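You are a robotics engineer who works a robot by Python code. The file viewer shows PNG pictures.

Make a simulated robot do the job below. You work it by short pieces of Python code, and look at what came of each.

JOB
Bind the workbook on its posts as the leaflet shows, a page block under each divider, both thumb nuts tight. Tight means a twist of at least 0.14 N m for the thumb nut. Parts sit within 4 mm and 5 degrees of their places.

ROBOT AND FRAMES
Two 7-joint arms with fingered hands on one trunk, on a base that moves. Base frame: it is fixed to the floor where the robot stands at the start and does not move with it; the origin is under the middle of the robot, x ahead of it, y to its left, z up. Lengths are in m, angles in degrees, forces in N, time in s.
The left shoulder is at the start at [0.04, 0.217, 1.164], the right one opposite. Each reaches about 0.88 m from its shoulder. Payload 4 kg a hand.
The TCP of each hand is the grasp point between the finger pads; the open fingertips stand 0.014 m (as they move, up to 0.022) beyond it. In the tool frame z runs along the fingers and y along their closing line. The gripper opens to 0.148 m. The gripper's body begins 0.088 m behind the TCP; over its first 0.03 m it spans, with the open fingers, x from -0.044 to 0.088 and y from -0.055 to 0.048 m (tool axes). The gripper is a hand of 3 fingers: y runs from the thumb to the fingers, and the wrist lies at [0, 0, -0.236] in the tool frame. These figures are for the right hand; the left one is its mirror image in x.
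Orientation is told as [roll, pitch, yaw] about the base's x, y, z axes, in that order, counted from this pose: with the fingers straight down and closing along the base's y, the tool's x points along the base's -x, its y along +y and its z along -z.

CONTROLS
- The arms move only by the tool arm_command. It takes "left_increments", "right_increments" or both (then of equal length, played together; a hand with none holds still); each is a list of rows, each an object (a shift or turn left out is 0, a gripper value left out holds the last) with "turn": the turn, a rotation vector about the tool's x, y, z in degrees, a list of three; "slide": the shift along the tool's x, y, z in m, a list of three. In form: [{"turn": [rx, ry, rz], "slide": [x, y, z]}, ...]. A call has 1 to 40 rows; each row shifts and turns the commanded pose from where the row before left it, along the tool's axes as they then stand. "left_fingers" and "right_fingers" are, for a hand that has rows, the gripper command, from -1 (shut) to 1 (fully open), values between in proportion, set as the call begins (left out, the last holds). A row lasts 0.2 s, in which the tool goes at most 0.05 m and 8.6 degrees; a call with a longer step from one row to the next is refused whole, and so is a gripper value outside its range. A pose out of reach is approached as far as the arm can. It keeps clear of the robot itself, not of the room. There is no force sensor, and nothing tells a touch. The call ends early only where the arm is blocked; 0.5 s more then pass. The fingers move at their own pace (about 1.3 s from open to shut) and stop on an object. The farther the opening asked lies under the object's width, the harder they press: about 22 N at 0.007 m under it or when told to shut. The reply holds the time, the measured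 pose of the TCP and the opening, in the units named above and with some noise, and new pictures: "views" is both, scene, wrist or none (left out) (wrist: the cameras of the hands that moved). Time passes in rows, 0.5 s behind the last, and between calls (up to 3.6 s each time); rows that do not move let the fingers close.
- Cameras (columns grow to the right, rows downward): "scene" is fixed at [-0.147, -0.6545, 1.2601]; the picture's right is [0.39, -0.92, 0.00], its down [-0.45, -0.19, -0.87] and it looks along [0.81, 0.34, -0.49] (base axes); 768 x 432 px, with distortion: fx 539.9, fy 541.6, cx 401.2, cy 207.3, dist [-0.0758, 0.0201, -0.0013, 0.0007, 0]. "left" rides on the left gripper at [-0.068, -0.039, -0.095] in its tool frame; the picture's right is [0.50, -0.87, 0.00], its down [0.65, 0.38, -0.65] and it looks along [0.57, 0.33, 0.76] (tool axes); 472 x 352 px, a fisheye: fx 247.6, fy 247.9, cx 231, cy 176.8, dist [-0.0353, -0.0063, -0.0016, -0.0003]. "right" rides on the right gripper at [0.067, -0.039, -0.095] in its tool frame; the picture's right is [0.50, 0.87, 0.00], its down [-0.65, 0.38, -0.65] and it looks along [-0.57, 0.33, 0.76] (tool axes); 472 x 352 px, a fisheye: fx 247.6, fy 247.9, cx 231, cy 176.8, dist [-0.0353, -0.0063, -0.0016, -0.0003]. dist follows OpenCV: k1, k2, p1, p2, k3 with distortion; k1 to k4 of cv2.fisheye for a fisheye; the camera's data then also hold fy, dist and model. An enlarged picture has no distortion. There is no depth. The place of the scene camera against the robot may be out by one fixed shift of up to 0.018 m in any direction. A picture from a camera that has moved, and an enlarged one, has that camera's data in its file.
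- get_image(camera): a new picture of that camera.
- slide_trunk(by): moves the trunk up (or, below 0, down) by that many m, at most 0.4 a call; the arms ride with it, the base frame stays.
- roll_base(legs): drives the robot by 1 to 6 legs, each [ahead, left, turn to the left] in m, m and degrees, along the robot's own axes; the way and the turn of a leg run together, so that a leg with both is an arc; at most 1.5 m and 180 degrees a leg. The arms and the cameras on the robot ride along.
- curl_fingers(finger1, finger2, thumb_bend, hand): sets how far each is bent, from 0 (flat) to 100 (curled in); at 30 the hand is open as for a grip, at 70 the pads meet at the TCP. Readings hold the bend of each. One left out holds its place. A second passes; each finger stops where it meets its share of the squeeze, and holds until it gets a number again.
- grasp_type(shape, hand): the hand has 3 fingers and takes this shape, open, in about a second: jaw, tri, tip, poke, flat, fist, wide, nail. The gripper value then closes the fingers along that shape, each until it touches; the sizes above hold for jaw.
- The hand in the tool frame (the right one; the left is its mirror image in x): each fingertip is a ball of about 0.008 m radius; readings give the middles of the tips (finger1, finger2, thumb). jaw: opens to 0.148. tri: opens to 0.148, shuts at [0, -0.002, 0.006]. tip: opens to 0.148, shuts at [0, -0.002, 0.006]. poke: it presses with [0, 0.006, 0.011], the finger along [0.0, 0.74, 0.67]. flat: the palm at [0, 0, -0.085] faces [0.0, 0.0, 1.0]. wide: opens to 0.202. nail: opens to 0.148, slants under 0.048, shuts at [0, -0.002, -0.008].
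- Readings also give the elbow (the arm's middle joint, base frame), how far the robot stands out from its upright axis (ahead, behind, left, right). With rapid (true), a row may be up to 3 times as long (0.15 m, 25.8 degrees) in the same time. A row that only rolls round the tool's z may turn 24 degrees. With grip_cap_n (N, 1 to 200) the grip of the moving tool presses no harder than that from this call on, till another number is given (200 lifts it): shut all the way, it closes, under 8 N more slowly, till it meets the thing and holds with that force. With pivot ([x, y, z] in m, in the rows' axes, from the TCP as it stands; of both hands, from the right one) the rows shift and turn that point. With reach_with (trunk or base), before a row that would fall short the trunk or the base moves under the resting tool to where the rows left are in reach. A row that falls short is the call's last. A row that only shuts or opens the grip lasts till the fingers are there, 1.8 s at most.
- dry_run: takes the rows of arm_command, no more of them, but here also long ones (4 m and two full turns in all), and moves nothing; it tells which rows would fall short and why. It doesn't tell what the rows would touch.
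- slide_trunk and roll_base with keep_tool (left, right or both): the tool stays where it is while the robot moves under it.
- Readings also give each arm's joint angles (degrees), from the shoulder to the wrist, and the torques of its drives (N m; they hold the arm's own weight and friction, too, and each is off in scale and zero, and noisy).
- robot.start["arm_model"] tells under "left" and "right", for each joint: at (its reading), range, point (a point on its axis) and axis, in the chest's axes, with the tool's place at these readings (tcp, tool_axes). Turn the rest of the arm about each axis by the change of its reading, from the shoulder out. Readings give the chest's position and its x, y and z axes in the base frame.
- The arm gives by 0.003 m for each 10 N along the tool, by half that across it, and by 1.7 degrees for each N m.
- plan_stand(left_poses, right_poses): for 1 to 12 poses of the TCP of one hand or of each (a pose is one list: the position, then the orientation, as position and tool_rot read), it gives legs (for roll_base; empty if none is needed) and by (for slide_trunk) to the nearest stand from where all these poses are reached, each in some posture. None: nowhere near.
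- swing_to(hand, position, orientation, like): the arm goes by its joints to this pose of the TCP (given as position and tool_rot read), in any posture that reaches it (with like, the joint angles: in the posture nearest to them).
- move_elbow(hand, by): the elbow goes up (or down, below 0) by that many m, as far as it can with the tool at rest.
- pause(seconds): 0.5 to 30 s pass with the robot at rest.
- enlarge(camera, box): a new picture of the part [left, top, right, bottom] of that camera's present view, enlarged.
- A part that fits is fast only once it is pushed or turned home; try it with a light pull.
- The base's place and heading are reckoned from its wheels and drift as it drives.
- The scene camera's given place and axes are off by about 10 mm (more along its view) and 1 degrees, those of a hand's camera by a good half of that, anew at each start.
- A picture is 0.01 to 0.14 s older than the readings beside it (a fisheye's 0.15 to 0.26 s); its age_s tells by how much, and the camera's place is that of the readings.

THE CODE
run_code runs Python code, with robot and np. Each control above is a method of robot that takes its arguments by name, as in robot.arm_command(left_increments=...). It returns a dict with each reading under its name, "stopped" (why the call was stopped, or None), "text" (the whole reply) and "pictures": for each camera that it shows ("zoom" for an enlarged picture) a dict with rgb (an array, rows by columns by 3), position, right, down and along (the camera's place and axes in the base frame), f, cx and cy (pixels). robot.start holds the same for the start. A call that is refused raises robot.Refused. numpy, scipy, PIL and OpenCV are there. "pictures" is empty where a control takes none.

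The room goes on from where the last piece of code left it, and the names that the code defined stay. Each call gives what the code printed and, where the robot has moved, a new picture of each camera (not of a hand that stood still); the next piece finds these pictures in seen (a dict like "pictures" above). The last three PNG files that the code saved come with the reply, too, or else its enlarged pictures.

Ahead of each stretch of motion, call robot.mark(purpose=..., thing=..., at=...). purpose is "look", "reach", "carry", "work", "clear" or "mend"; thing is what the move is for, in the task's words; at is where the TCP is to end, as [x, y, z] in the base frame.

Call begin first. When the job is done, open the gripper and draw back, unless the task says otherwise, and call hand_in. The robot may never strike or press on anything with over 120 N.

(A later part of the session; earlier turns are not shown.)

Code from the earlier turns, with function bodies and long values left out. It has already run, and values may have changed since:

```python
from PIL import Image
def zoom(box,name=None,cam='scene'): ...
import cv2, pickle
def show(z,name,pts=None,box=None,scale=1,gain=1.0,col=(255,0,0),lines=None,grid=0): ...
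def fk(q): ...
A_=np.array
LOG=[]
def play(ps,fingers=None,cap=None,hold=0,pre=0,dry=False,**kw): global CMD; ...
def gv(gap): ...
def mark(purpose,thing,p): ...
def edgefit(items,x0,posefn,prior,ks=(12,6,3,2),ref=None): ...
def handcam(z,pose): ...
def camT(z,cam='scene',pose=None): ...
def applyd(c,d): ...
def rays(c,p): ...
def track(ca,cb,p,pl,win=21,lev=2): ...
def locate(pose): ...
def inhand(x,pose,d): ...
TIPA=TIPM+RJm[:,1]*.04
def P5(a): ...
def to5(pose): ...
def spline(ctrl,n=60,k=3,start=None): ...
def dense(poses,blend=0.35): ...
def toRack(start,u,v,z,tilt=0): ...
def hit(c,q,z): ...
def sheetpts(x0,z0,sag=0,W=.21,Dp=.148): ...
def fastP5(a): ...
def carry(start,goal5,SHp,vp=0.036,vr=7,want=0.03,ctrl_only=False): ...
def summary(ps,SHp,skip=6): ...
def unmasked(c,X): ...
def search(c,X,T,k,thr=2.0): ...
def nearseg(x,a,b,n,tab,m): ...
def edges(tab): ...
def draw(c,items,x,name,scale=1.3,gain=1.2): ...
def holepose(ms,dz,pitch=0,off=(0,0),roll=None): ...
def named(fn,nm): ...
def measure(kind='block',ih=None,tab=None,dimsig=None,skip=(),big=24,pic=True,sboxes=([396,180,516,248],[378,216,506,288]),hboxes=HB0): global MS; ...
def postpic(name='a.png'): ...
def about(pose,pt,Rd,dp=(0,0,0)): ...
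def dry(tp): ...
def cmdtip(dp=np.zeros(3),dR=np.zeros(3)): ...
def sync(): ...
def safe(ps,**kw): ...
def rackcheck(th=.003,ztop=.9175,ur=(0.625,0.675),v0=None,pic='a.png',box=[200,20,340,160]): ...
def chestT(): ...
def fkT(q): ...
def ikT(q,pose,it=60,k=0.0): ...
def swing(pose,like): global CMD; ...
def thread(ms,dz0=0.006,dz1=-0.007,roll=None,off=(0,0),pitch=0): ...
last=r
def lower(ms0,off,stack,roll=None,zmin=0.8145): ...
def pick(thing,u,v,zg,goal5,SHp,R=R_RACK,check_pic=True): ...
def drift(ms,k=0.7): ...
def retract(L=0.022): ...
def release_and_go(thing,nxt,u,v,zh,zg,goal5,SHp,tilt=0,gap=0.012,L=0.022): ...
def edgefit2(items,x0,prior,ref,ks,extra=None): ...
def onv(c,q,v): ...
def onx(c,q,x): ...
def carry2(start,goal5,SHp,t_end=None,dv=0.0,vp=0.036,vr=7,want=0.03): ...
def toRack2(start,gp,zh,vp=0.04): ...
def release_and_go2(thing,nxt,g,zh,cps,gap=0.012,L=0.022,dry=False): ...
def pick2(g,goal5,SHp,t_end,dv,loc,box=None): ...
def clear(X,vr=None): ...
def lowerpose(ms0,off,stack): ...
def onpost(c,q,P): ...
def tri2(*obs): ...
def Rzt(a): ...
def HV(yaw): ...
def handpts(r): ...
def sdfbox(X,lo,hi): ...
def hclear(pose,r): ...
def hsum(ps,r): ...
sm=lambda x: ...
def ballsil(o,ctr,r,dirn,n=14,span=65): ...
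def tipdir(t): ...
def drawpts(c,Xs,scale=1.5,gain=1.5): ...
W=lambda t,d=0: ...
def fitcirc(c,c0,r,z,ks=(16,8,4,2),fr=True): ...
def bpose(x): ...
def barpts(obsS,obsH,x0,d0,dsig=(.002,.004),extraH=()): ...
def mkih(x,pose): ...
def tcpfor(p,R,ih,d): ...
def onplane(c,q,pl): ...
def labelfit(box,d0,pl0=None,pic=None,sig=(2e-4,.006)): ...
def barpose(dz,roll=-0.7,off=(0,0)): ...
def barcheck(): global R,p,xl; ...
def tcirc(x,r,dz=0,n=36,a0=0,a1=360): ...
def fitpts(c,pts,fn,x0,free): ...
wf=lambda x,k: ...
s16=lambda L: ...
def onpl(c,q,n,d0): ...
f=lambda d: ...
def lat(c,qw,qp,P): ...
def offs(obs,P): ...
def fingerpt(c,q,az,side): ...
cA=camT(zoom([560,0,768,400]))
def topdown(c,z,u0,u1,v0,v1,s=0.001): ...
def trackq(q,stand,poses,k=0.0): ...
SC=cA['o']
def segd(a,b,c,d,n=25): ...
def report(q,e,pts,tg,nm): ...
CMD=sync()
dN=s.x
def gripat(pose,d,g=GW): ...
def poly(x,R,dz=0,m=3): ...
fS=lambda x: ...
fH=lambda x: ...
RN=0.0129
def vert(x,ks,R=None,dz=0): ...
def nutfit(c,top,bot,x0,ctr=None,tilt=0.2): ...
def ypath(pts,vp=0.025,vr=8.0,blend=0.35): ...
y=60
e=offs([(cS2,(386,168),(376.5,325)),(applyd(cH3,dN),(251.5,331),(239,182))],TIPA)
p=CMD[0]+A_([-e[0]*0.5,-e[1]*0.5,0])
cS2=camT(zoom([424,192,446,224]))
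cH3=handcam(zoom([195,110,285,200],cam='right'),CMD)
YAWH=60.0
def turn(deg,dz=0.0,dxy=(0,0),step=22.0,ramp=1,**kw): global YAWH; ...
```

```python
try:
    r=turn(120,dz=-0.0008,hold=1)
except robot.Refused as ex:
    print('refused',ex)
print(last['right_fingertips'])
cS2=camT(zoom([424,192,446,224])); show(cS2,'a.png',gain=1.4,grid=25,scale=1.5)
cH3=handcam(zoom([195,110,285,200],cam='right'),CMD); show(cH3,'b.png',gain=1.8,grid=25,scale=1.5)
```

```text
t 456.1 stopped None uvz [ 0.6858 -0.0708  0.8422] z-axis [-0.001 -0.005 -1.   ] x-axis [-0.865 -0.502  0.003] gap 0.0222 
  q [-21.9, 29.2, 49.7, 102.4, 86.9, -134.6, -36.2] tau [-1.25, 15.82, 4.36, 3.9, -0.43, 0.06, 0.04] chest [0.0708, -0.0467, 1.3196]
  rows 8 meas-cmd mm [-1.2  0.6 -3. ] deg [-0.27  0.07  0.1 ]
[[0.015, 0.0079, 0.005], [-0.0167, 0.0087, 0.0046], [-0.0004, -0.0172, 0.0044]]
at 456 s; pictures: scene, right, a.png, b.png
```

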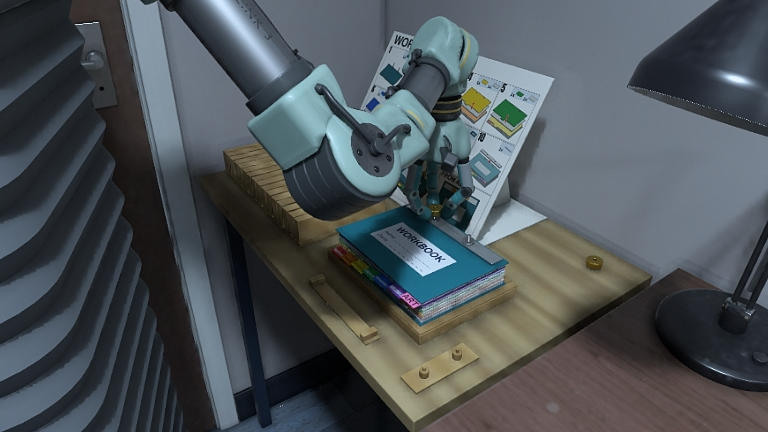

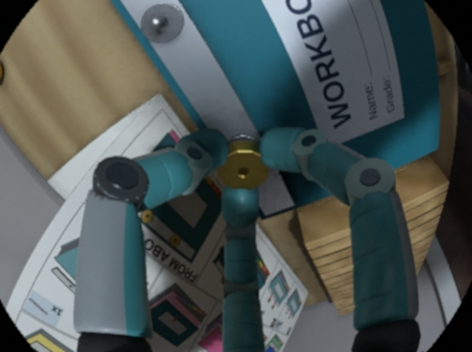

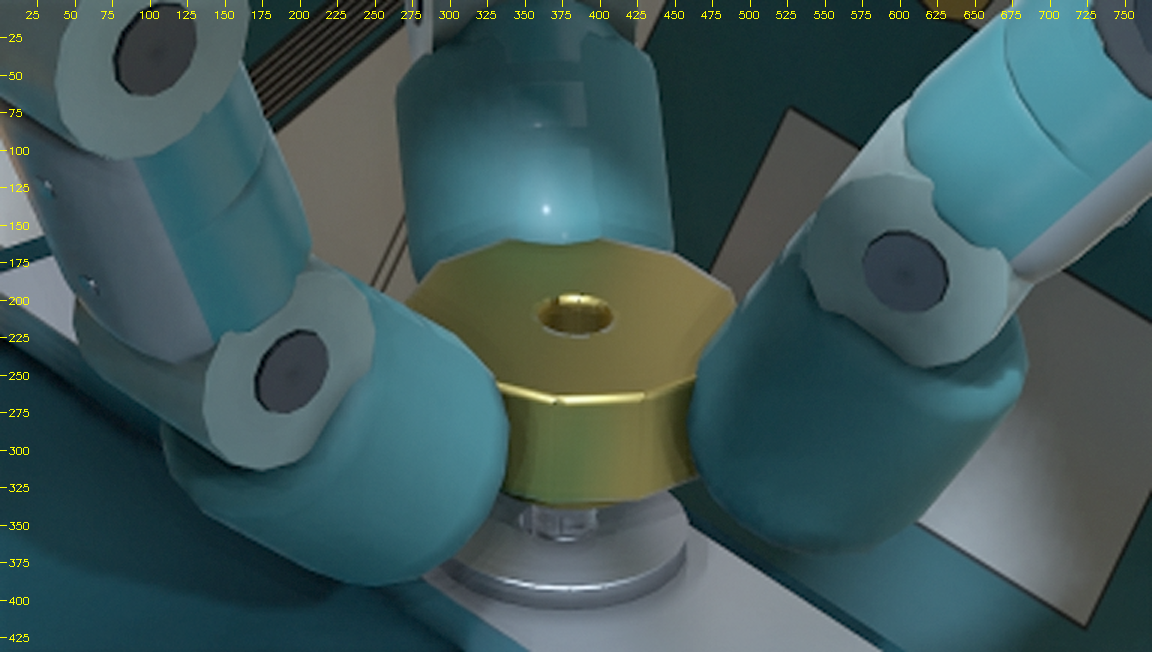

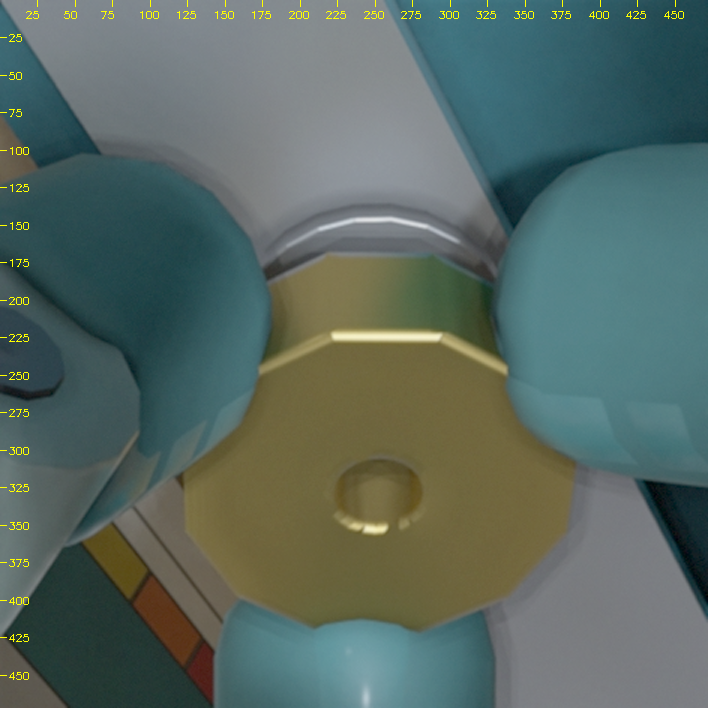

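```python
r=turn(200,dz=-0.0010,hold=1)
print(last['right_fingertips'])
cS2=camT(zoom([424,192,446,224])); show(cS2,'a.png',gain=1.4,grid=25,scale=1.5)
cH3=handcam(zoom([195,110,285,200],cam='right'),CMD); show(cH3,'b.png',gain=1.8,grid=25,scale=1.5)
```

```text
t 458.9 stopped None uvz [ 0.6875 -0.071   0.8441] z-axis [-0.002 -0.    -1.   ] x-axis [ 0.984  0.177 -0.002] gap 0.022 
  q [-17.3, 26.1, 53.1, 102.1, 86.1, -141.1, 162.8] tau [-0.92, 14.32, 4.07, 3.8, -0.47, -0.25, -0.08] chest [0.0708, -0.0465, 1.3198]
  rows 12 meas-cmd mm [ 0.5  0.4 -0.1] deg [-0.02  0.1   0.2 ]
[[0.0159, 0.0085, 0.0048], [-0.0167, 0.0087, 0.0046], [-0.0004, -0.0172, 0.0044]]
at 459 s; pictures: scene, right, a.png, b.png
```

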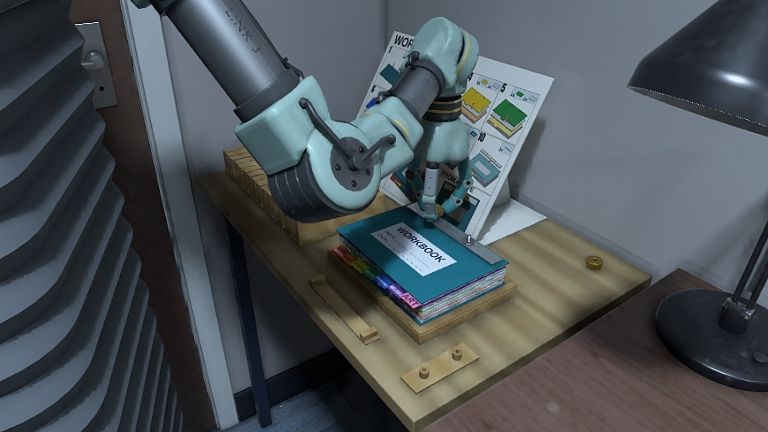

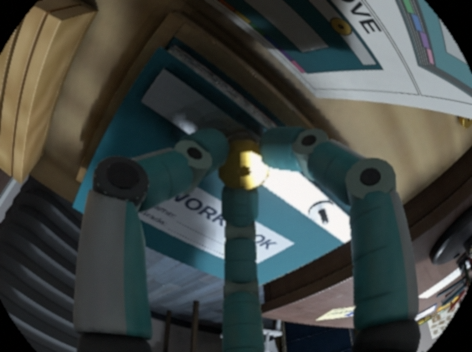

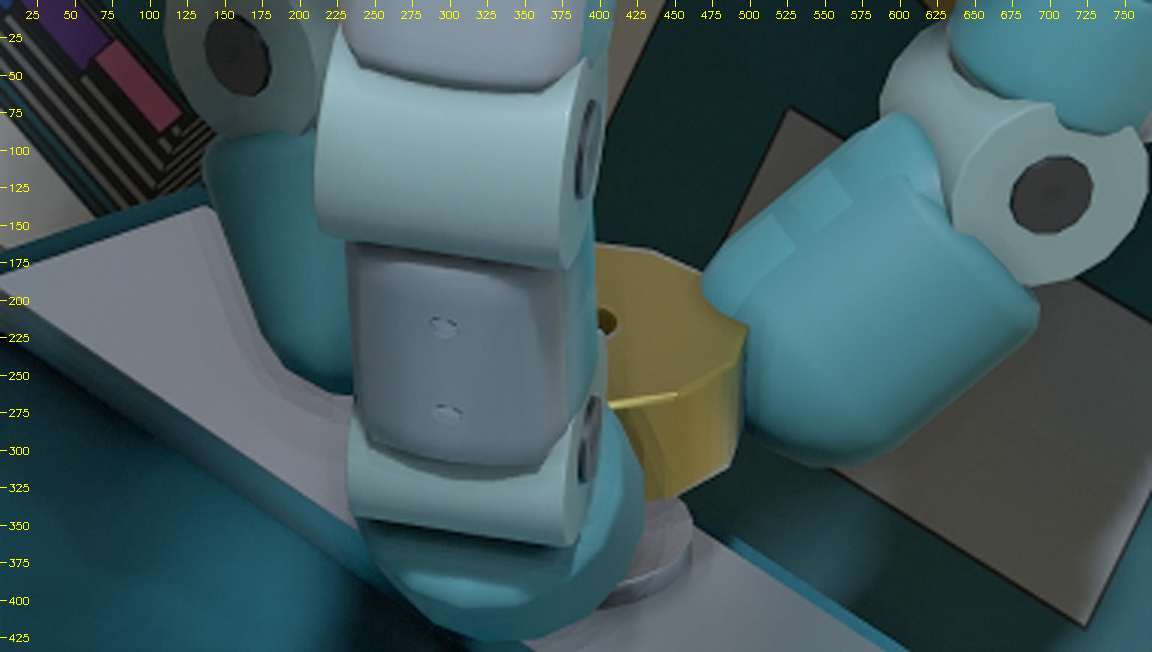

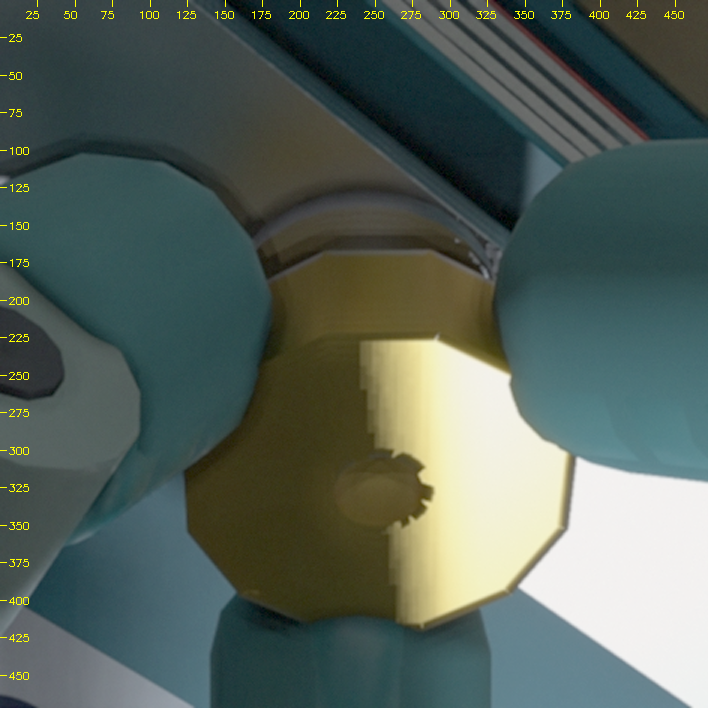

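```python
r=turn(-330,step=23.9,fingers=gv(0.036),pre=1,hold=1)
print(last['right_fingertips'],last['right_elbow'])
BOXA=[424,194,446,226]
cS2=camT(zoom(BOXA)); show(cS2,'a.png',gain=1.4,grid=25,scale=1.5)
cH3=handcam(zoom([195,120,285,210],cam='right'),CMD); show(cH3,'b.png',gain=1.8,grid=25,scale=1.5)
```

```text
t 464.0 stopped None uvz [ 0.6876 -0.0712  0.8443] z-axis [ 0.001 -0.002 -1.   ] x-axis [ 0.94  -0.34   0.002] gap 0.0366 
  q [-27.2, 33.4, 45.6, 102.3, 86.8, -125.3, -165.9] tau [-2.4, 13.72, 4.57, 2.82, 0.02, 0.08, 0.0] chest [0.0709, -0.0475, 1.3197]
  rows 17 meas-cmd mm [0.6 0.3 0.1] deg [-0.13 -0.06  0.1 ]
[[0.0219, 0.0126, 0.0054], [-0.0232, 0.0135, 0.0063], [-0.0002, -0.0256, 0.0056]] [0.2695, -0.4403, 1.0506]
at 464 s; pictures: scene, right, a.png, b.png
```

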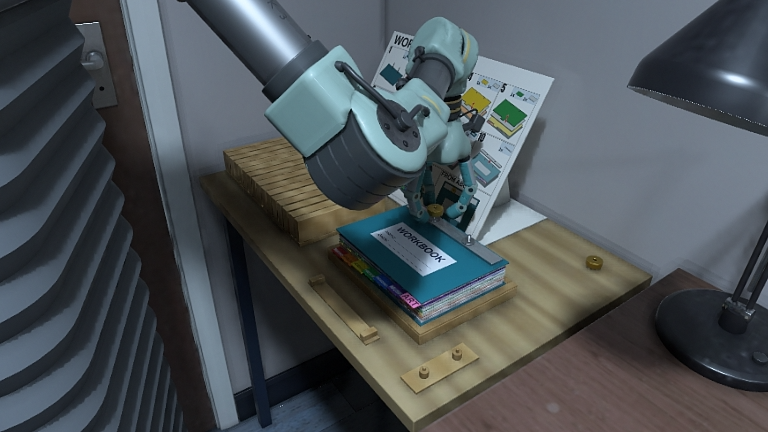

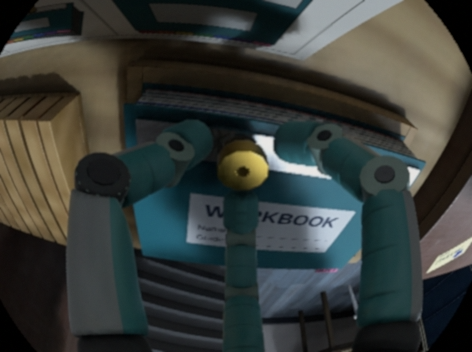

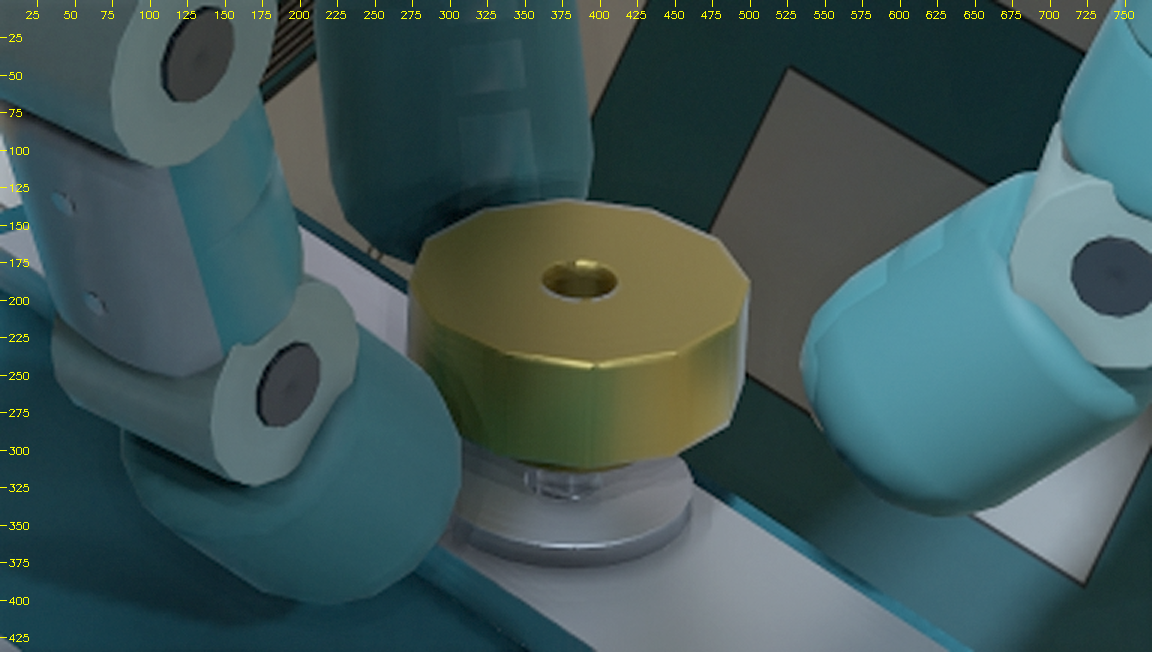

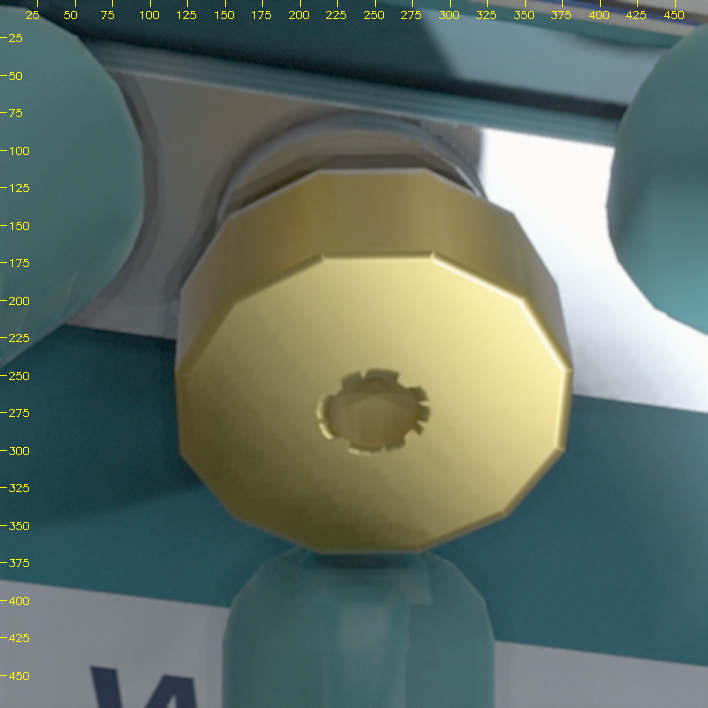

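```python
NZ=[]
def nutz(P,box,z0,pic='a.png',ph=None):
    c=camT(zoom(box)); c['mask']=False; best=None
    for ph0 in (np.radians([0,10,20]) if ph is None else [ph]):
        n=A_([P[1]-SC[1],-(P[0]-SC[0]),0]); n/=np.linalg.norm(n)
        fn=lambda x:poly(np.r_[A_([P[0],P[1],x[0]])+n*x[1],0,0,x[2]],RN)
        x,sd,st=edgefit([(c,fn,0.5)],[z0,0,ph0],None,A_([.003,.001,.3]),ks=(10,5,3,2))
        sc=(st[0][2] or 9)/max(1,st[0][0])
        if best is None or sc<best[0]: best=(sc,x,st,fn)
    _,x,st,fn=best; print('nut top z %.5f side %.2f mm phase %.1f'%(x[0],1000*x[1],np.degrees(x[2])%30),st)
    if pic: Image.fromarray(drawpts(c,[fn(x)[0]],scale=1,gain=1.4)).save(pic)
    NZ.append(x[0]); return x,c
def nuthand(pic='b.png',z0=0.002):
    c=handcam(zoom([195,120,285,210],cam='right'),CMD); c['mask']=False; best=None
    for dph in (0,10,20):
        fn=lambda x:poly(np.r_[x[:3],0,0,x[3]],RN)
        x,sd,st=edgefit([(c,fn,0.5)],np.r_[CMD[0]+CMD[1]@A_([0,-0.001,z0]),np.radians(YAWH+15+dph)],None,A_([.004,.004,.004,.3]),ks=(14,7,3,2))
        sc=(st[0][2] or 9)/max(1,st[0][0])
        if best is None or sc<best[0]: best=(sc,x,st,fn)
    _,x,st,fn=best; g=CMD[1].T@(x[:3]-CMD[0])
    print('nut in tool mm',np.round(1000*g,2),'off flats %.1f'%((np.degrees(x[3])-YAWH)%30-15),st)
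    if pic: Image.fromarray(drawpts(c,[fn(x)[0]],scale=1,gain=1.6)).save(pic)
    return g,x
xa,_=nutz(TIPA,BOXA,0.840); g,_=nuthand()
print('washer top',onpost(cS2,(381,318),TIPA), 'collar bottom near edge', hit(cS2,(381,315),xa[0]-0.012))
```

```text
nut top z 0.84010 side 0.66 mm phase 25.2 [(23, -0.07, 0.31)]
nut in tool mm [-0.51 -1.14  2.37] off flats 0.6 [(13, 0.11, 0.25)]
washer top [ 0.6889 -0.0699  0.8226] collar bottom near edge [ 0.6832 -0.0765  0.8281]
at 464 s; pictures: a.png, b.png
```

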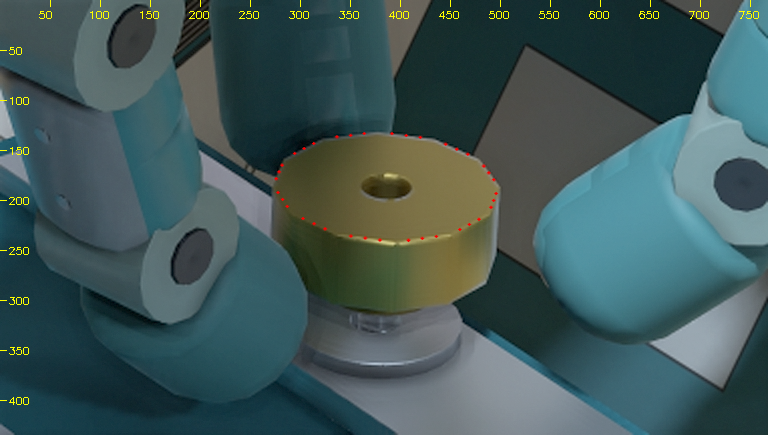

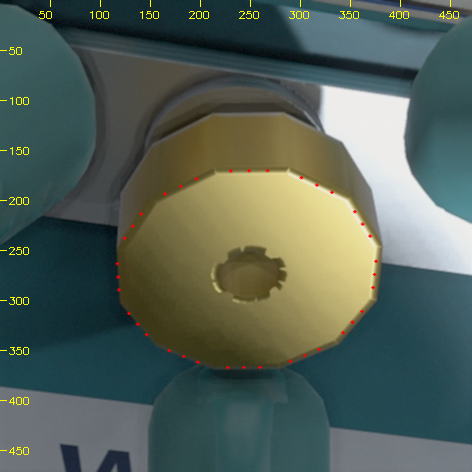

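```python
def stroke(deg=330,dz=-0.0008,dz0=0.0,cap=12,back=True,dxy=(0,0)):
    r=turn(deg,dz=dz,step=23.9,fingers=-1,cap=cap,pre=2)
    print('  tips',last['right_fingertips'])
    if back and not r['stopped']:
        r=turn(-deg,dz=dz0,dxy=dxy,step=23.9,fingers=gv(0.036),pre=1,hold=1)
    return r
r=stroke(dz=-0.0012)
xa,_=nutz(TIPA,BOXA,NZ[-1]-0.0008); g,_=nuthand()
rr=robot.get_image(camera='right'); print([k for k in rr.keys()])
```

```text
t 468.8 stopped None uvz [ 0.6872 -0.0723  0.8423] z-axis [-0.003 -0.001 -1.   ] x-axis [ 0.985  0.172 -0.003] gap 0.0205 
  q [-16.9, 25.8, 53.6, 101.8, 85.9, -141.5, 162.4] tau [-1.07, 13.53, 2.74, 3.23, -0.68, -0.11, -0.09] chest [0.0714, -0.0468, 1.32]
  rows 17 meas-cmd mm [ 0.2 -0.8 -0.7] deg [-0.03  0.2  -0.1 ]
  tips [[0.0162, 0.0082, 0.0048], [-0.0164, 0.0088, 0.0054], [0.0009, -0.0169, 0.0062]]
t 473.4 stopped None uvz [ 0.6885 -0.0729  0.8418] z-axis [-0.    -0.006 -1.   ] x-axis [ 0.941 -0.339  0.002] gap 0.0359 
  q [-27.7, 33.9, 45.1, 101.9, 86.7, -124.4, -166.1] tau [-1.38, 13.59, 5.16, 3.01, 0.11, 0.21, -0.11] chest [0.0716, -0.0465, 1.32]
  rows 17 meas-cmd mm [ 1.4 -1.5 -1.2] deg [-0.32  0.01  0.2 ]
nut top z 0.83934 side 0.69 mm phase 24.7 [(20, -0.08, 0.15)]
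nut in tool mm [-0.1  -1.99  1.17] off flats 1.3 [(18, -0.08, 0.25)]
['stopped', 'text', 'taken', 'pictures']
at 473 s; pictures: scene, a.png, b.png
```

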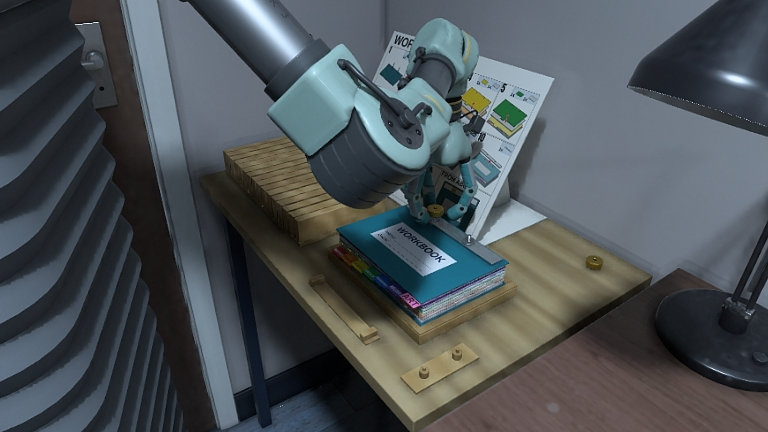

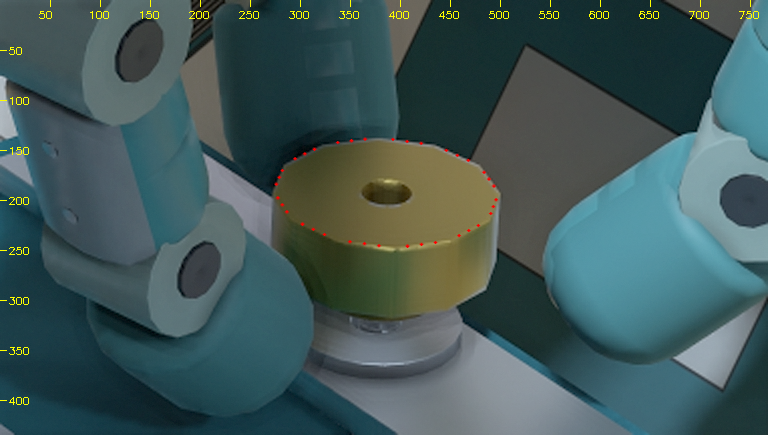

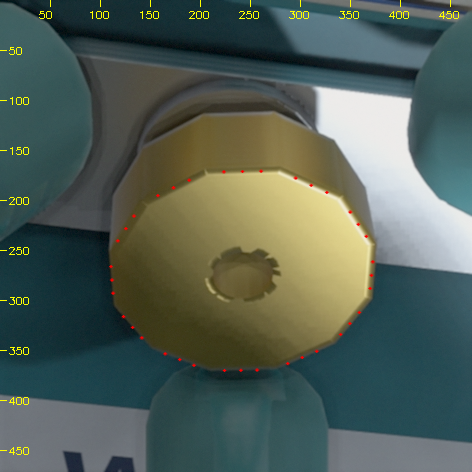

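```python
ph=np.degrees(xa[2])%30
for i in range(4):
    r=stroke(dz=-0.00073)
    if r['stopped']: break
    xa,_=nutz(TIPA,BOXA,NZ[-1]-0.00073); g,_=nuthand()
    ph2=np.degrees(xa[2])%30; dph=(ph2-ph+15)%30-15; ph=ph2
    print('step mm %.2f phase change %.1f'%(1000*(NZ[-2]-NZ[-1]),dph))
    if abs(dph)>5 or not 0.0005<NZ[-2]-NZ[-1]<0.001: break
```

```text
t 478.2 stopped None uvz [ 0.688  -0.0716  0.8402] z-axis [ 0.    -0.002 -1.   ] x-axis [0.986 0.168 0.   ] gap 0.0209 
  q [-16.4, 25.4, 53.8, 101.5, 85.0, -141.3, 161.7] tau [-1.3, 13.77, 3.89, 3.72, -0.56, -0.48, -0.12] chest [0.0715, -0.0459, 1.3203]
  rows 17 meas-cmd mm [ 1.  -0.1 -2.1] deg [-0.1  -0.02 -0.3 ]
  tips [[0.0137, 0.008, 0.0064], [-0.0173, 0.0084, 0.0046], [0.0, -0.0182, 0.0058]]
t 482.7 stopped None uvz [ 0.6872 -0.0712  0.8403] z-axis [-0.    -0.006 -1.   ] x-axis [ 0.94  -0.34   0.002] gap 0.0359 
  q [-28.2, 34.2, 44.6, 101.9, 86.6, -123.5, -165.8] tau [-2.26, 13.68, 4.08, 3.03, 0.01, 0.2, -0.17] chest [0.0706, -0.0468, 1.3192]
  rows 17 meas-cmd mm [ 0.2  0.2 -2. ] deg [-0.32  0.01  0.1 ]
nut top z 0.83859 side 0.74 mm phase 27.4 [(20, -0.08, 0.23)]
nut in tool mm [-0.69 -1.06  2.01] off flats 5.9 [(14, -0.02, 0.15)]
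step mm 0.75 phase change 2.6
t 487.5 stopped None uvz [ 0.6852 -0.0721  0.8395] z-axis [-0.003  0.005 -1.   ] x-axis [ 0.985  0.17  -0.002] gap 0.0204 
  q [-15.6, 24.5, 54.8, 101.6, 84.8, -142.5, 161.2] tau [-1.66, 14.22, 4.16, 4.4, -0.33, -0.24, 0.06] chest [0.073, -0.0466, 1.3208]
  rows 17 meas-cmd mm [-1.8 -0.6 -2.1] deg [ 0.28  0.15 -0.2 ]
  tips [[0.016, 0.0081, 0.0065], [-0.0142, 0.0077, 0.0061], [-0.0009, -0.0182, 0.0066]]
t 492.1 stopped None uvz [ 0.6855 -0.0718  0.8399] z-axis [ 0.003 -0.007 -1.   ] x-axis [ 0.941 -0.337  0.005] gap 0.0369 
  q [-28.2, 34.2, 44.5, 102.0, 86.4, -123.3, -166.3] tau [-2.3, 13.75, 4.85, 3.37, 0.02, 0.24, -0.12] chest [0.0706, -0.0462, 1.3212]
  rows 17 meas-cmd mm [-1.5 -0.3 -1.7] deg [-0.38 -0.18  0.3 ]
nut top z 0.83786 side 0.75 mm phase 0.2 [(23, -0.22, 0.28)]
nut in tool mm [ 0.18 -1.77  0.19] off flats 8.0 [(22, 0.04, 0.22)]
step mm 0.73 phase change 2.8
t 496.9 stopped None uvz [ 0.6885 -0.0759  0.84  ] z-axis [ 0.004 -0.001 -1.   ] x-axis [0.985 0.172 0.003] gap 0.0233 
  q [-14.8, 24.0, 55.5, 101.6, 83.6, -142.8, 160.1] tau [0.56, 11.0, 1.65, 3.22, 1.28, 0.7, 0.08] chest [0.0719, -0.0481, 1.3205]
  rows 17 meas-cmd mm [ 1.5 -4.5 -0.9] deg [-0.06 -0.21 -0.1 ]
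  tips [[0.009, 0.009, 0.0042], [-0.0073, 0.013, 0.0028], [-0.0001, -0.0207, 0.0059]]
t 501.4 stopped None uvz [ 0.687  -0.0725  0.8381] z-axis [-0.    -0.006 -1.   ] x-axis [ 0.94  -0.34   0.002] gap 0.0367 
  q [-28.4, 34.3, 44.4, 101.5, 86.2, -122.4, -166.7] tau [-2.31, 12.86, 4.58, 3.02, -0.06, 0.28, -0.17] chest [0.0708, -0.0477, 1.3186]
  rows 17 meas-cmd mm [ 0.  -1.1 -2.8] deg [-0.32  0.01  0.1 ]
nut top z 0.83707 side -0.21 mm phase 4.4 [(20, -0.03, 0.32)]
nut in tool mm [ 5.89 -5.81 -6.06] off flats 0.7 [(3, -0.02, 0.02)]
step mm 0.79 phase change 4.3
t 506.0 stopped None uvz [ 0.6901 -0.0642  0.8423] z-axis [ 0.008  0.012 -1.   ] x-axis [0.984 0.177 0.01 ] gap 0.0048 
  q [-15.7, 25.1, 53.9, 101.9, 84.5, -141.0, 160.9] tau [-8.05, 9.42, 4.82, 0.94, -2.98, -3.14, 0.09] chest [0.0722, -0.0437, 1.3191]
  rows 17 meas-cmd mm [3.1 7.3 2.2] deg [ 0.7  -0.49  0.2 ]
  tips [[0.0116, -0.0142, 0.0021], [0.0091, -0.0028, -0.003], [-0.0006, -0.0125, 0.005]]
t 510.3 stopped None uvz [ 0.6874 -0.0733  0.8381] z-axis [ 0.001  0.002 -1.   ] x-axis [ 0.94  -0.342 -0.   ] gap 0.037 
  q [-29.6, 35.1, 43.7, 101.5, 86.2, -120.2, -166.9] tau [-1.83, 13.56, 4.77, 2.89, 0.02, 0.2, -0.18] chest [0.0709, -0.0479, 1.3197]
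  rows 17 meas-cmd mm [ 0.4 -1.9 -2. ] deg [ 0.09 -0.03  0.  ]
nut top z 0.83725 side -0.23 mm phase 7.4 [(16, -0.25, 0.25)]
nut in tool mm [-0.23 -1.59  2.07] off flats -12.5 [(3, -0.0, 0.03)]
step mm -0.18 phase change 3.0
at 510 s; pictures: scene, right, a.png, b.png
```

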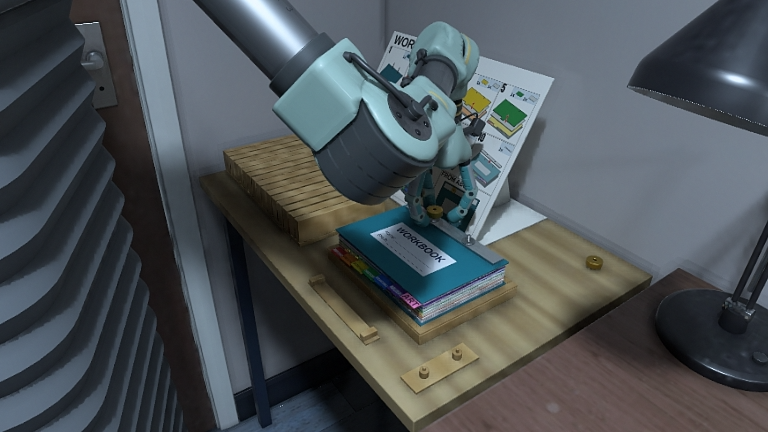

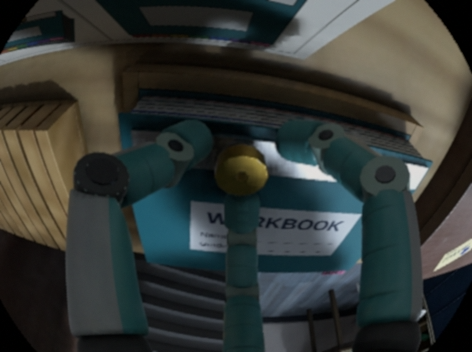

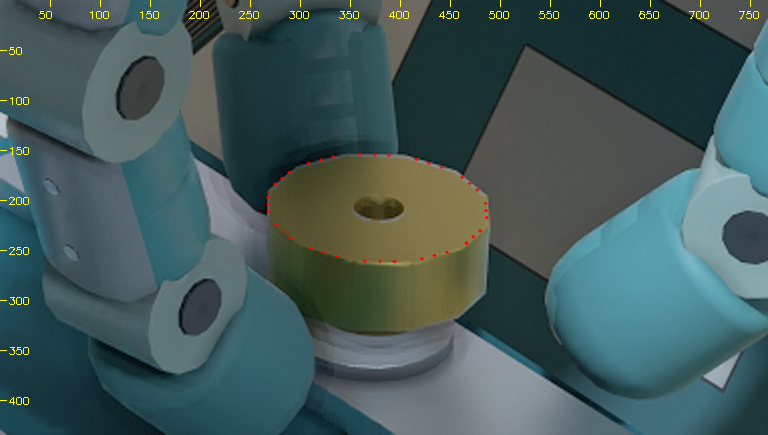

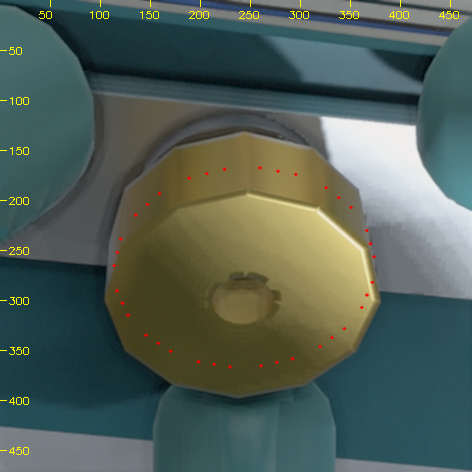

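```python
cS5=camT(zoom(BOXA)); show(cS5,'a.png',gain=1.3,grid=25,scale=2)
cS6=camT(zoom([320,180,530,340])); show(cS6,'b.png',gain=1.3,grid=50,scale=2)
cS7=camT(zoom([455,218,485,250])); show(cS7,'c.png',gain=1.4,grid=25,scale=1)
for l in LOG[-16:]: print(l['t'],l['right_joint torques'][4:],l['right_bend'],l['right_finger_gap'])
```

```text
451.7 [-0.05, 0.21, -0.09] [65.0, 64.0, 65.0] 0.0212
452.4 [-0.03, 0.17, -0.02] [65.0, 64.0, 65.0] 0.0212
454.2 [-0.24, -0.02, -0.06] [66.0, 65.0, 65.0] 0.0221
456.1 [-0.43, 0.06, 0.04] [65.0, 64.0, 65.0] 0.0222
458.9 [-0.47, -0.25, -0.08] [65.0, 65.0, 65.0] 0.022
464.0 [0.02, 0.08, 0.0] [61.0, 60.0, 60.0] 0.0366
468.8 [-0.68, -0.11, -0.09] [65.0, 65.0, 65.0] 0.0205
473.4 [0.11, 0.21, -0.11] [60.0, 60.0, 60.0] 0.0359
478.2 [-0.56, -0.48, -0.12] [66.0, 64.0, 64.0] 0.0209
482.7 [0.01, 0.2, -0.17] [60.0, 60.0, 60.0] 0.0359
487.5 [-0.33, -0.24, 0.06] [65.0, 65.0, 64.0] 0.0204
492.1 [0.02, 0.24, -0.12] [60.0, 60.0, 60.0] 0.0369
496.9 [1.28, 0.7, 0.08] [69.0, 69.0, 63.0] 0.0233
501.4 [-0.06, 0.28, -0.17] [60.0, 60.0, 60.0] 0.0367
506.0 [-2.98, -3.14, 0.09] [72.0, 78.0, 67.0] 0.0048
510.3 [0.02, 0.2, -0.18] [60.0, 60.0, 60.0] 0.037
at 510 s; pictures: a.png, b.png, c.png
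```

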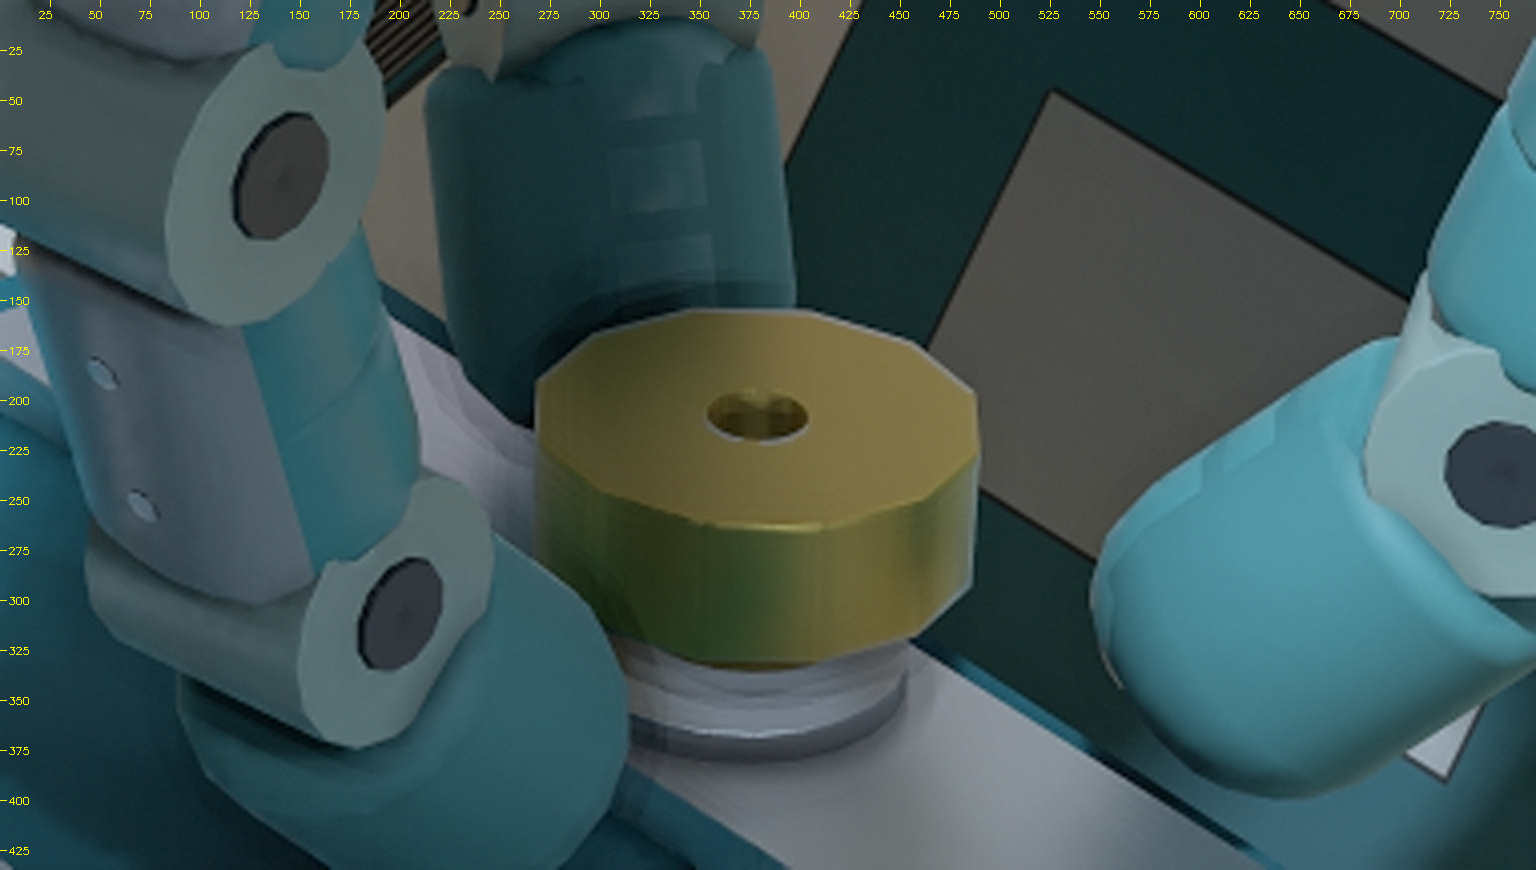

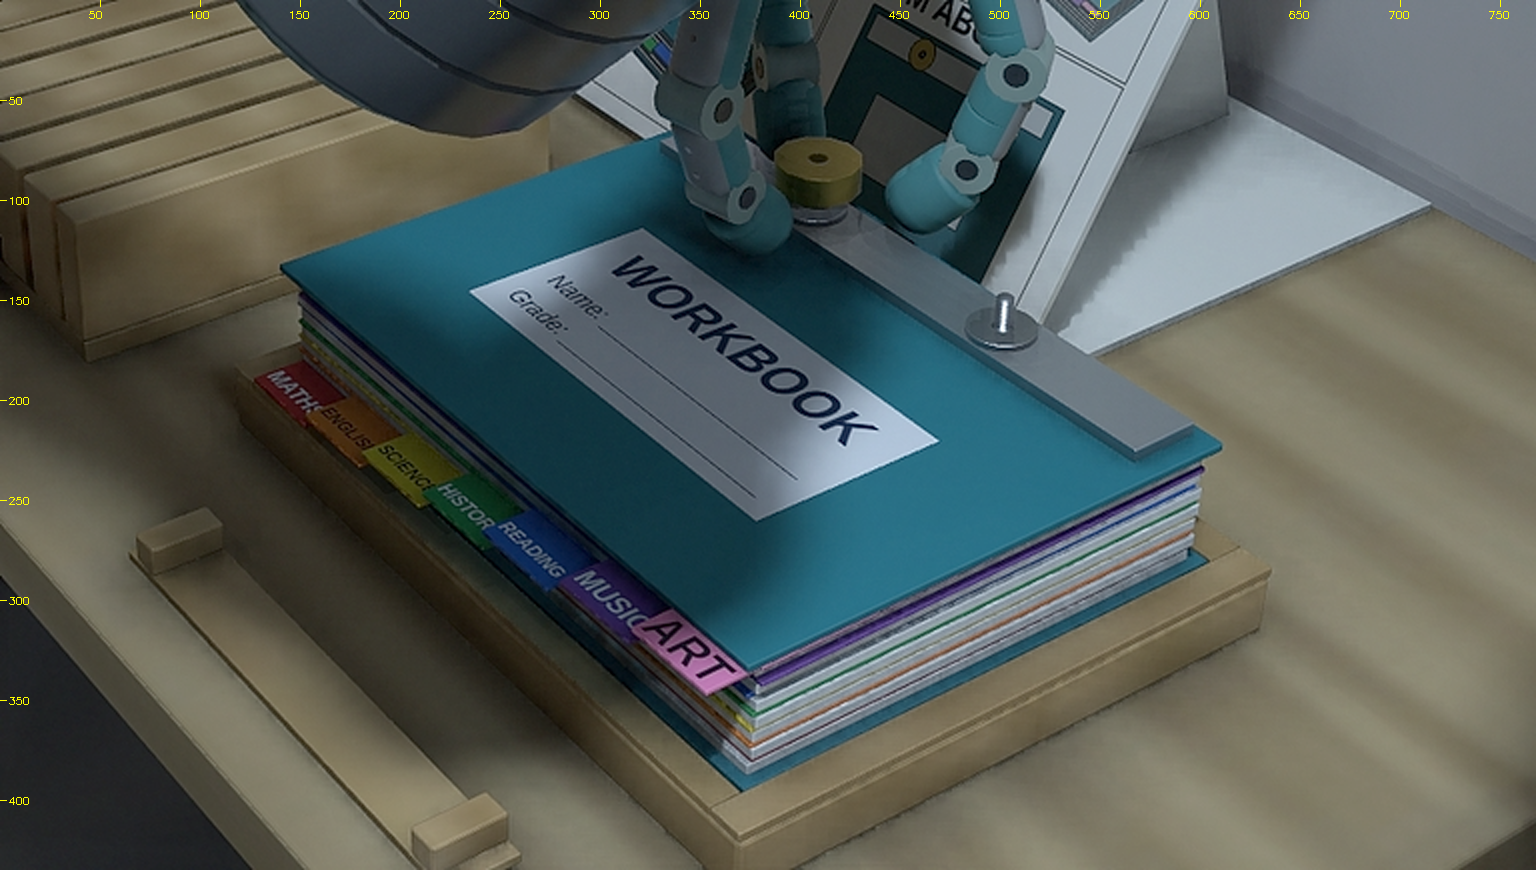

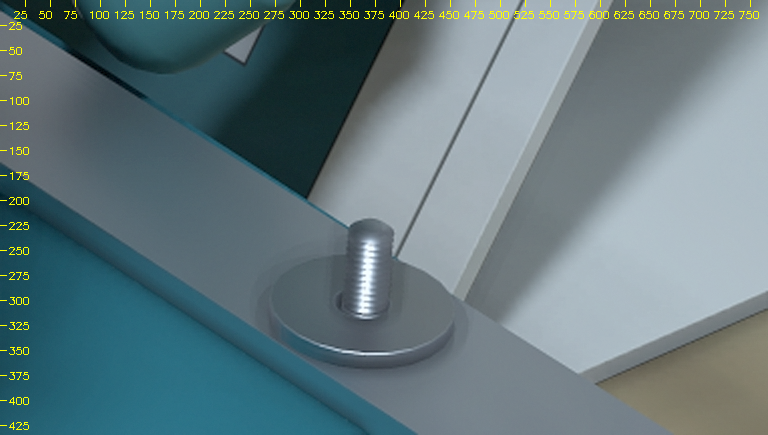

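```python
cA2=camT(zoom([560,0,768,400]))
box=(230,200,470,380)
a=show(cA,None,box=box,scale=3.2,gain=1.3); b=show(cA2,None,box=box,scale=3.2,gain=1.3)
Image.fromarray(np.hstack([a,b])).save('a.png')
def shift(c0,c1,q,h=7,s=5):
    g0=cv2.resize(c0['rgb'][q[1]-h:q[1]+h+1,q[0]-h:q[0]+h+1],None,fx=8,fy=8,interpolation=cv2.INTER_CUBIC); g1=cv2.resize(c1['rgb'][q[1]-h-s:q[1]+h+s+1,q[0]-h-s:q[0]+h+s+1],None,fx=8,fy=8,interpolation=cv2.INTER_CUBIC)
    m=cv2.matchTemplate(g1,g0,cv2.TM_CCOEFF_NORMED); _,v,_,l=cv2.minMaxLoc(m); return A_(l)/8-s,v
for nm,q,z in (('jig near corner',(342,358),0.779),('jig right corner',(444,307),0.779),('jig left',(246,270),0.779),('cover near',(343,327),0.8156),('cover left',(255,247),0.8156),('cover right',(434,282),0.8156),('label',(347,295),0.8156),('label left',(292,252),0.8156),('ART',(333,322),0.811),('MATH',(257,271),0.78),('back cover near',(345,346),0.774),('back right',(430,305),0.774),('bar end',(418,282),0.82),('peg',(346,395),0.77)):
    d,v=shift(cA,cA2,q); print(nm,d,round(v,2),np.round(1000*(hit(cA,A_(q)+d,z)-hit(cA,q,z))[:2],1))
```

```text
jig near corner [0. 0.] 0.99 [0. 0.]
jig right corner [0. 0.] 0.98 [0. 0.]
jig left [0.  0.5] 0.68 [-0.7 -1.2]
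cover near [0.25  0.125] 0.94 [ 0.1 -0.4]
cover left [0.25  0.125] 0.8 [ 0.1 -0.5]
cover right [0. 0.] 0.64 [0. 0.]
label [0.25  0.125] 0.93 [ 0.1 -0.4]
label left [-0.125  0.125] 0.95 [-0.3 -0.2]
ART [0.25 0.25] 0.88 [-0.  -0.6]
MATH [-0.25   0.375] 0.87 [-0.8 -0.7]
back cover near [0.125 0.125] 0.93 [-0.  -0.3]
back right [0. 0.] 0.93 [0. 0.]
bar end [ 1.25  -0.375] 0.82 [ 2.  -0.3]
peg [0. 0.] 1.0 [0. 0.]
at 510 s; pictures: a.png
```

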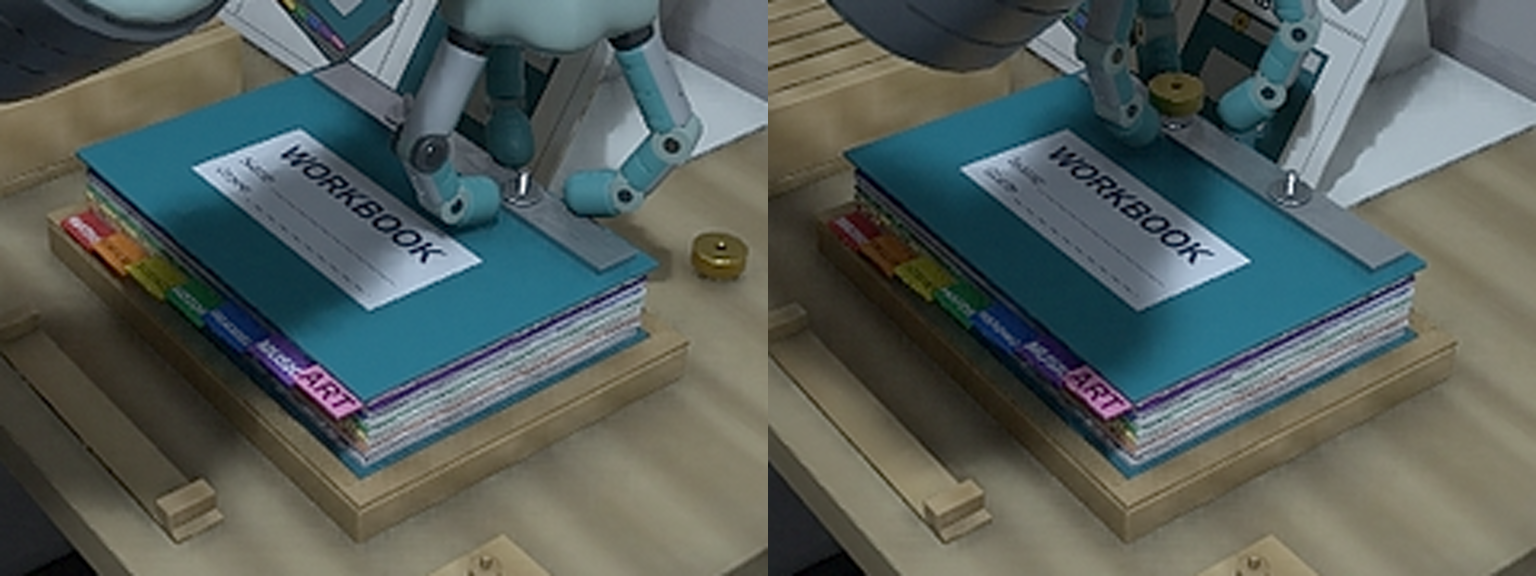

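```python
cH=handcam(zoom([195,120,285,210],cam='right'),CMD); cH['mask']=False; show(cH,'b.png',gain=1.8,grid=25,scale=2)
x0=np.r_[hit(cH,(242,299),CMD[0][2]+0.001),0,0,np.radians(YAWH+0)]
xn=nutfit(cH,[(247,192),(318,208),(367,248),(379,301),(355,352),(304,386),(241,397),(175,384),(126,350),(105,300),(123,246),(177,208)],[(245,131),(311,146),(178,147)],x0,ctr=(242,299))
print('in tool',np.round(1000*CMD[1].T@(xn[:3]-CMD[0]),2),'off flats',(np.degrees(xn[5])-YAWH)%30-15)
def wrench(l,base):
    q=A_(l['right_joint angles']); p,R,pts,ax=fk(q); o,Rc=chestT()
    J=np.vstack([np.cross(ax,p-pts).T,ax.T]); dt=A_(l['right_joint torques'])-base
    W_=1/A_([.6,.6,.5,.4,.1,.1,.06])
    A=np.vstack([J.T*W_[:,None],np.diag([0,0,0,10,10,0.])]); w=np.linalg.lstsq(A,np.r_[dt*W_,np.zeros(6)],rcond=None)[0]
    return np.round(Rc@w[:3],1),np.round(Rc@w[3:],2)
for l in LOG[-14:]: print(l['t'],'hand pushes with',*wrench(l,A_([-1.6,13.7,4.3,3.4,0.02,0.2,-0.08])))
```

```text
[10, 9, 8, 7, 6, 5, 4, 3, 2, 1, 0, 11] [10, 9, 11] ctr [ 0.6873 -0.0697  0.842 ] tilt [-0.6 -0.3] +- [0.3 0.3] phase 70.0 rms 1.24
in tool [-0.34 -1.77 -1.91] off flats 14.991996283876531
454.2 hand pushes with [ 0.3 -1.  -0.6] [-0.01 -0.01 -0.02]
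456.1 hand pushes with [ 1.8 -0.8  2.4] [-0.05 -0.   -0.1 ]
458.9 hand pushes with [ 0.8 -1.6  1.3] [-0.07 -0.01  0.02]
464.0 hand pushes with [-0.8 -0.9  0.2] [ 0.02  0.02 -0.09]
468.8 hand pushes with [ 3.1 -1.  -4. ] [-0.11 -0.04  0.04]
473.4 hand pushes with [-0.  -0.1  0.3] [0.04 0.03 0.02]
478.2 hand pushes with [-0.2 -2.4  1.2] [-0.09 -0.02  0.06]
482.7 hand pushes with [ 0.3 -0.  -1.5] [0.02 0.01 0.08]
487.5 hand pushes with [-1.8 -1.8  4.3] [-0.07 -0.03 -0.13]
492.1 hand pushes with [ 0.1 -0.2  0.2] [0.04 0.   0.03]
496.9 hand pushes with [-6.   4.2  0.1] [-0.08  0.01 -0.13]
501.4 hand pushes with [ 0.8  0.1 -2.5] [ 0.04 -0.    0.07]
506.0 hand pushes with [ -4.4 -15.3  -4.3] [-0.13 -0.09 -0.16]
510.3 hand pushes with [ 0.5 -0.1 -1. ] [0.04 0.02 0.09]
at 510 s; pictures: b.png
```

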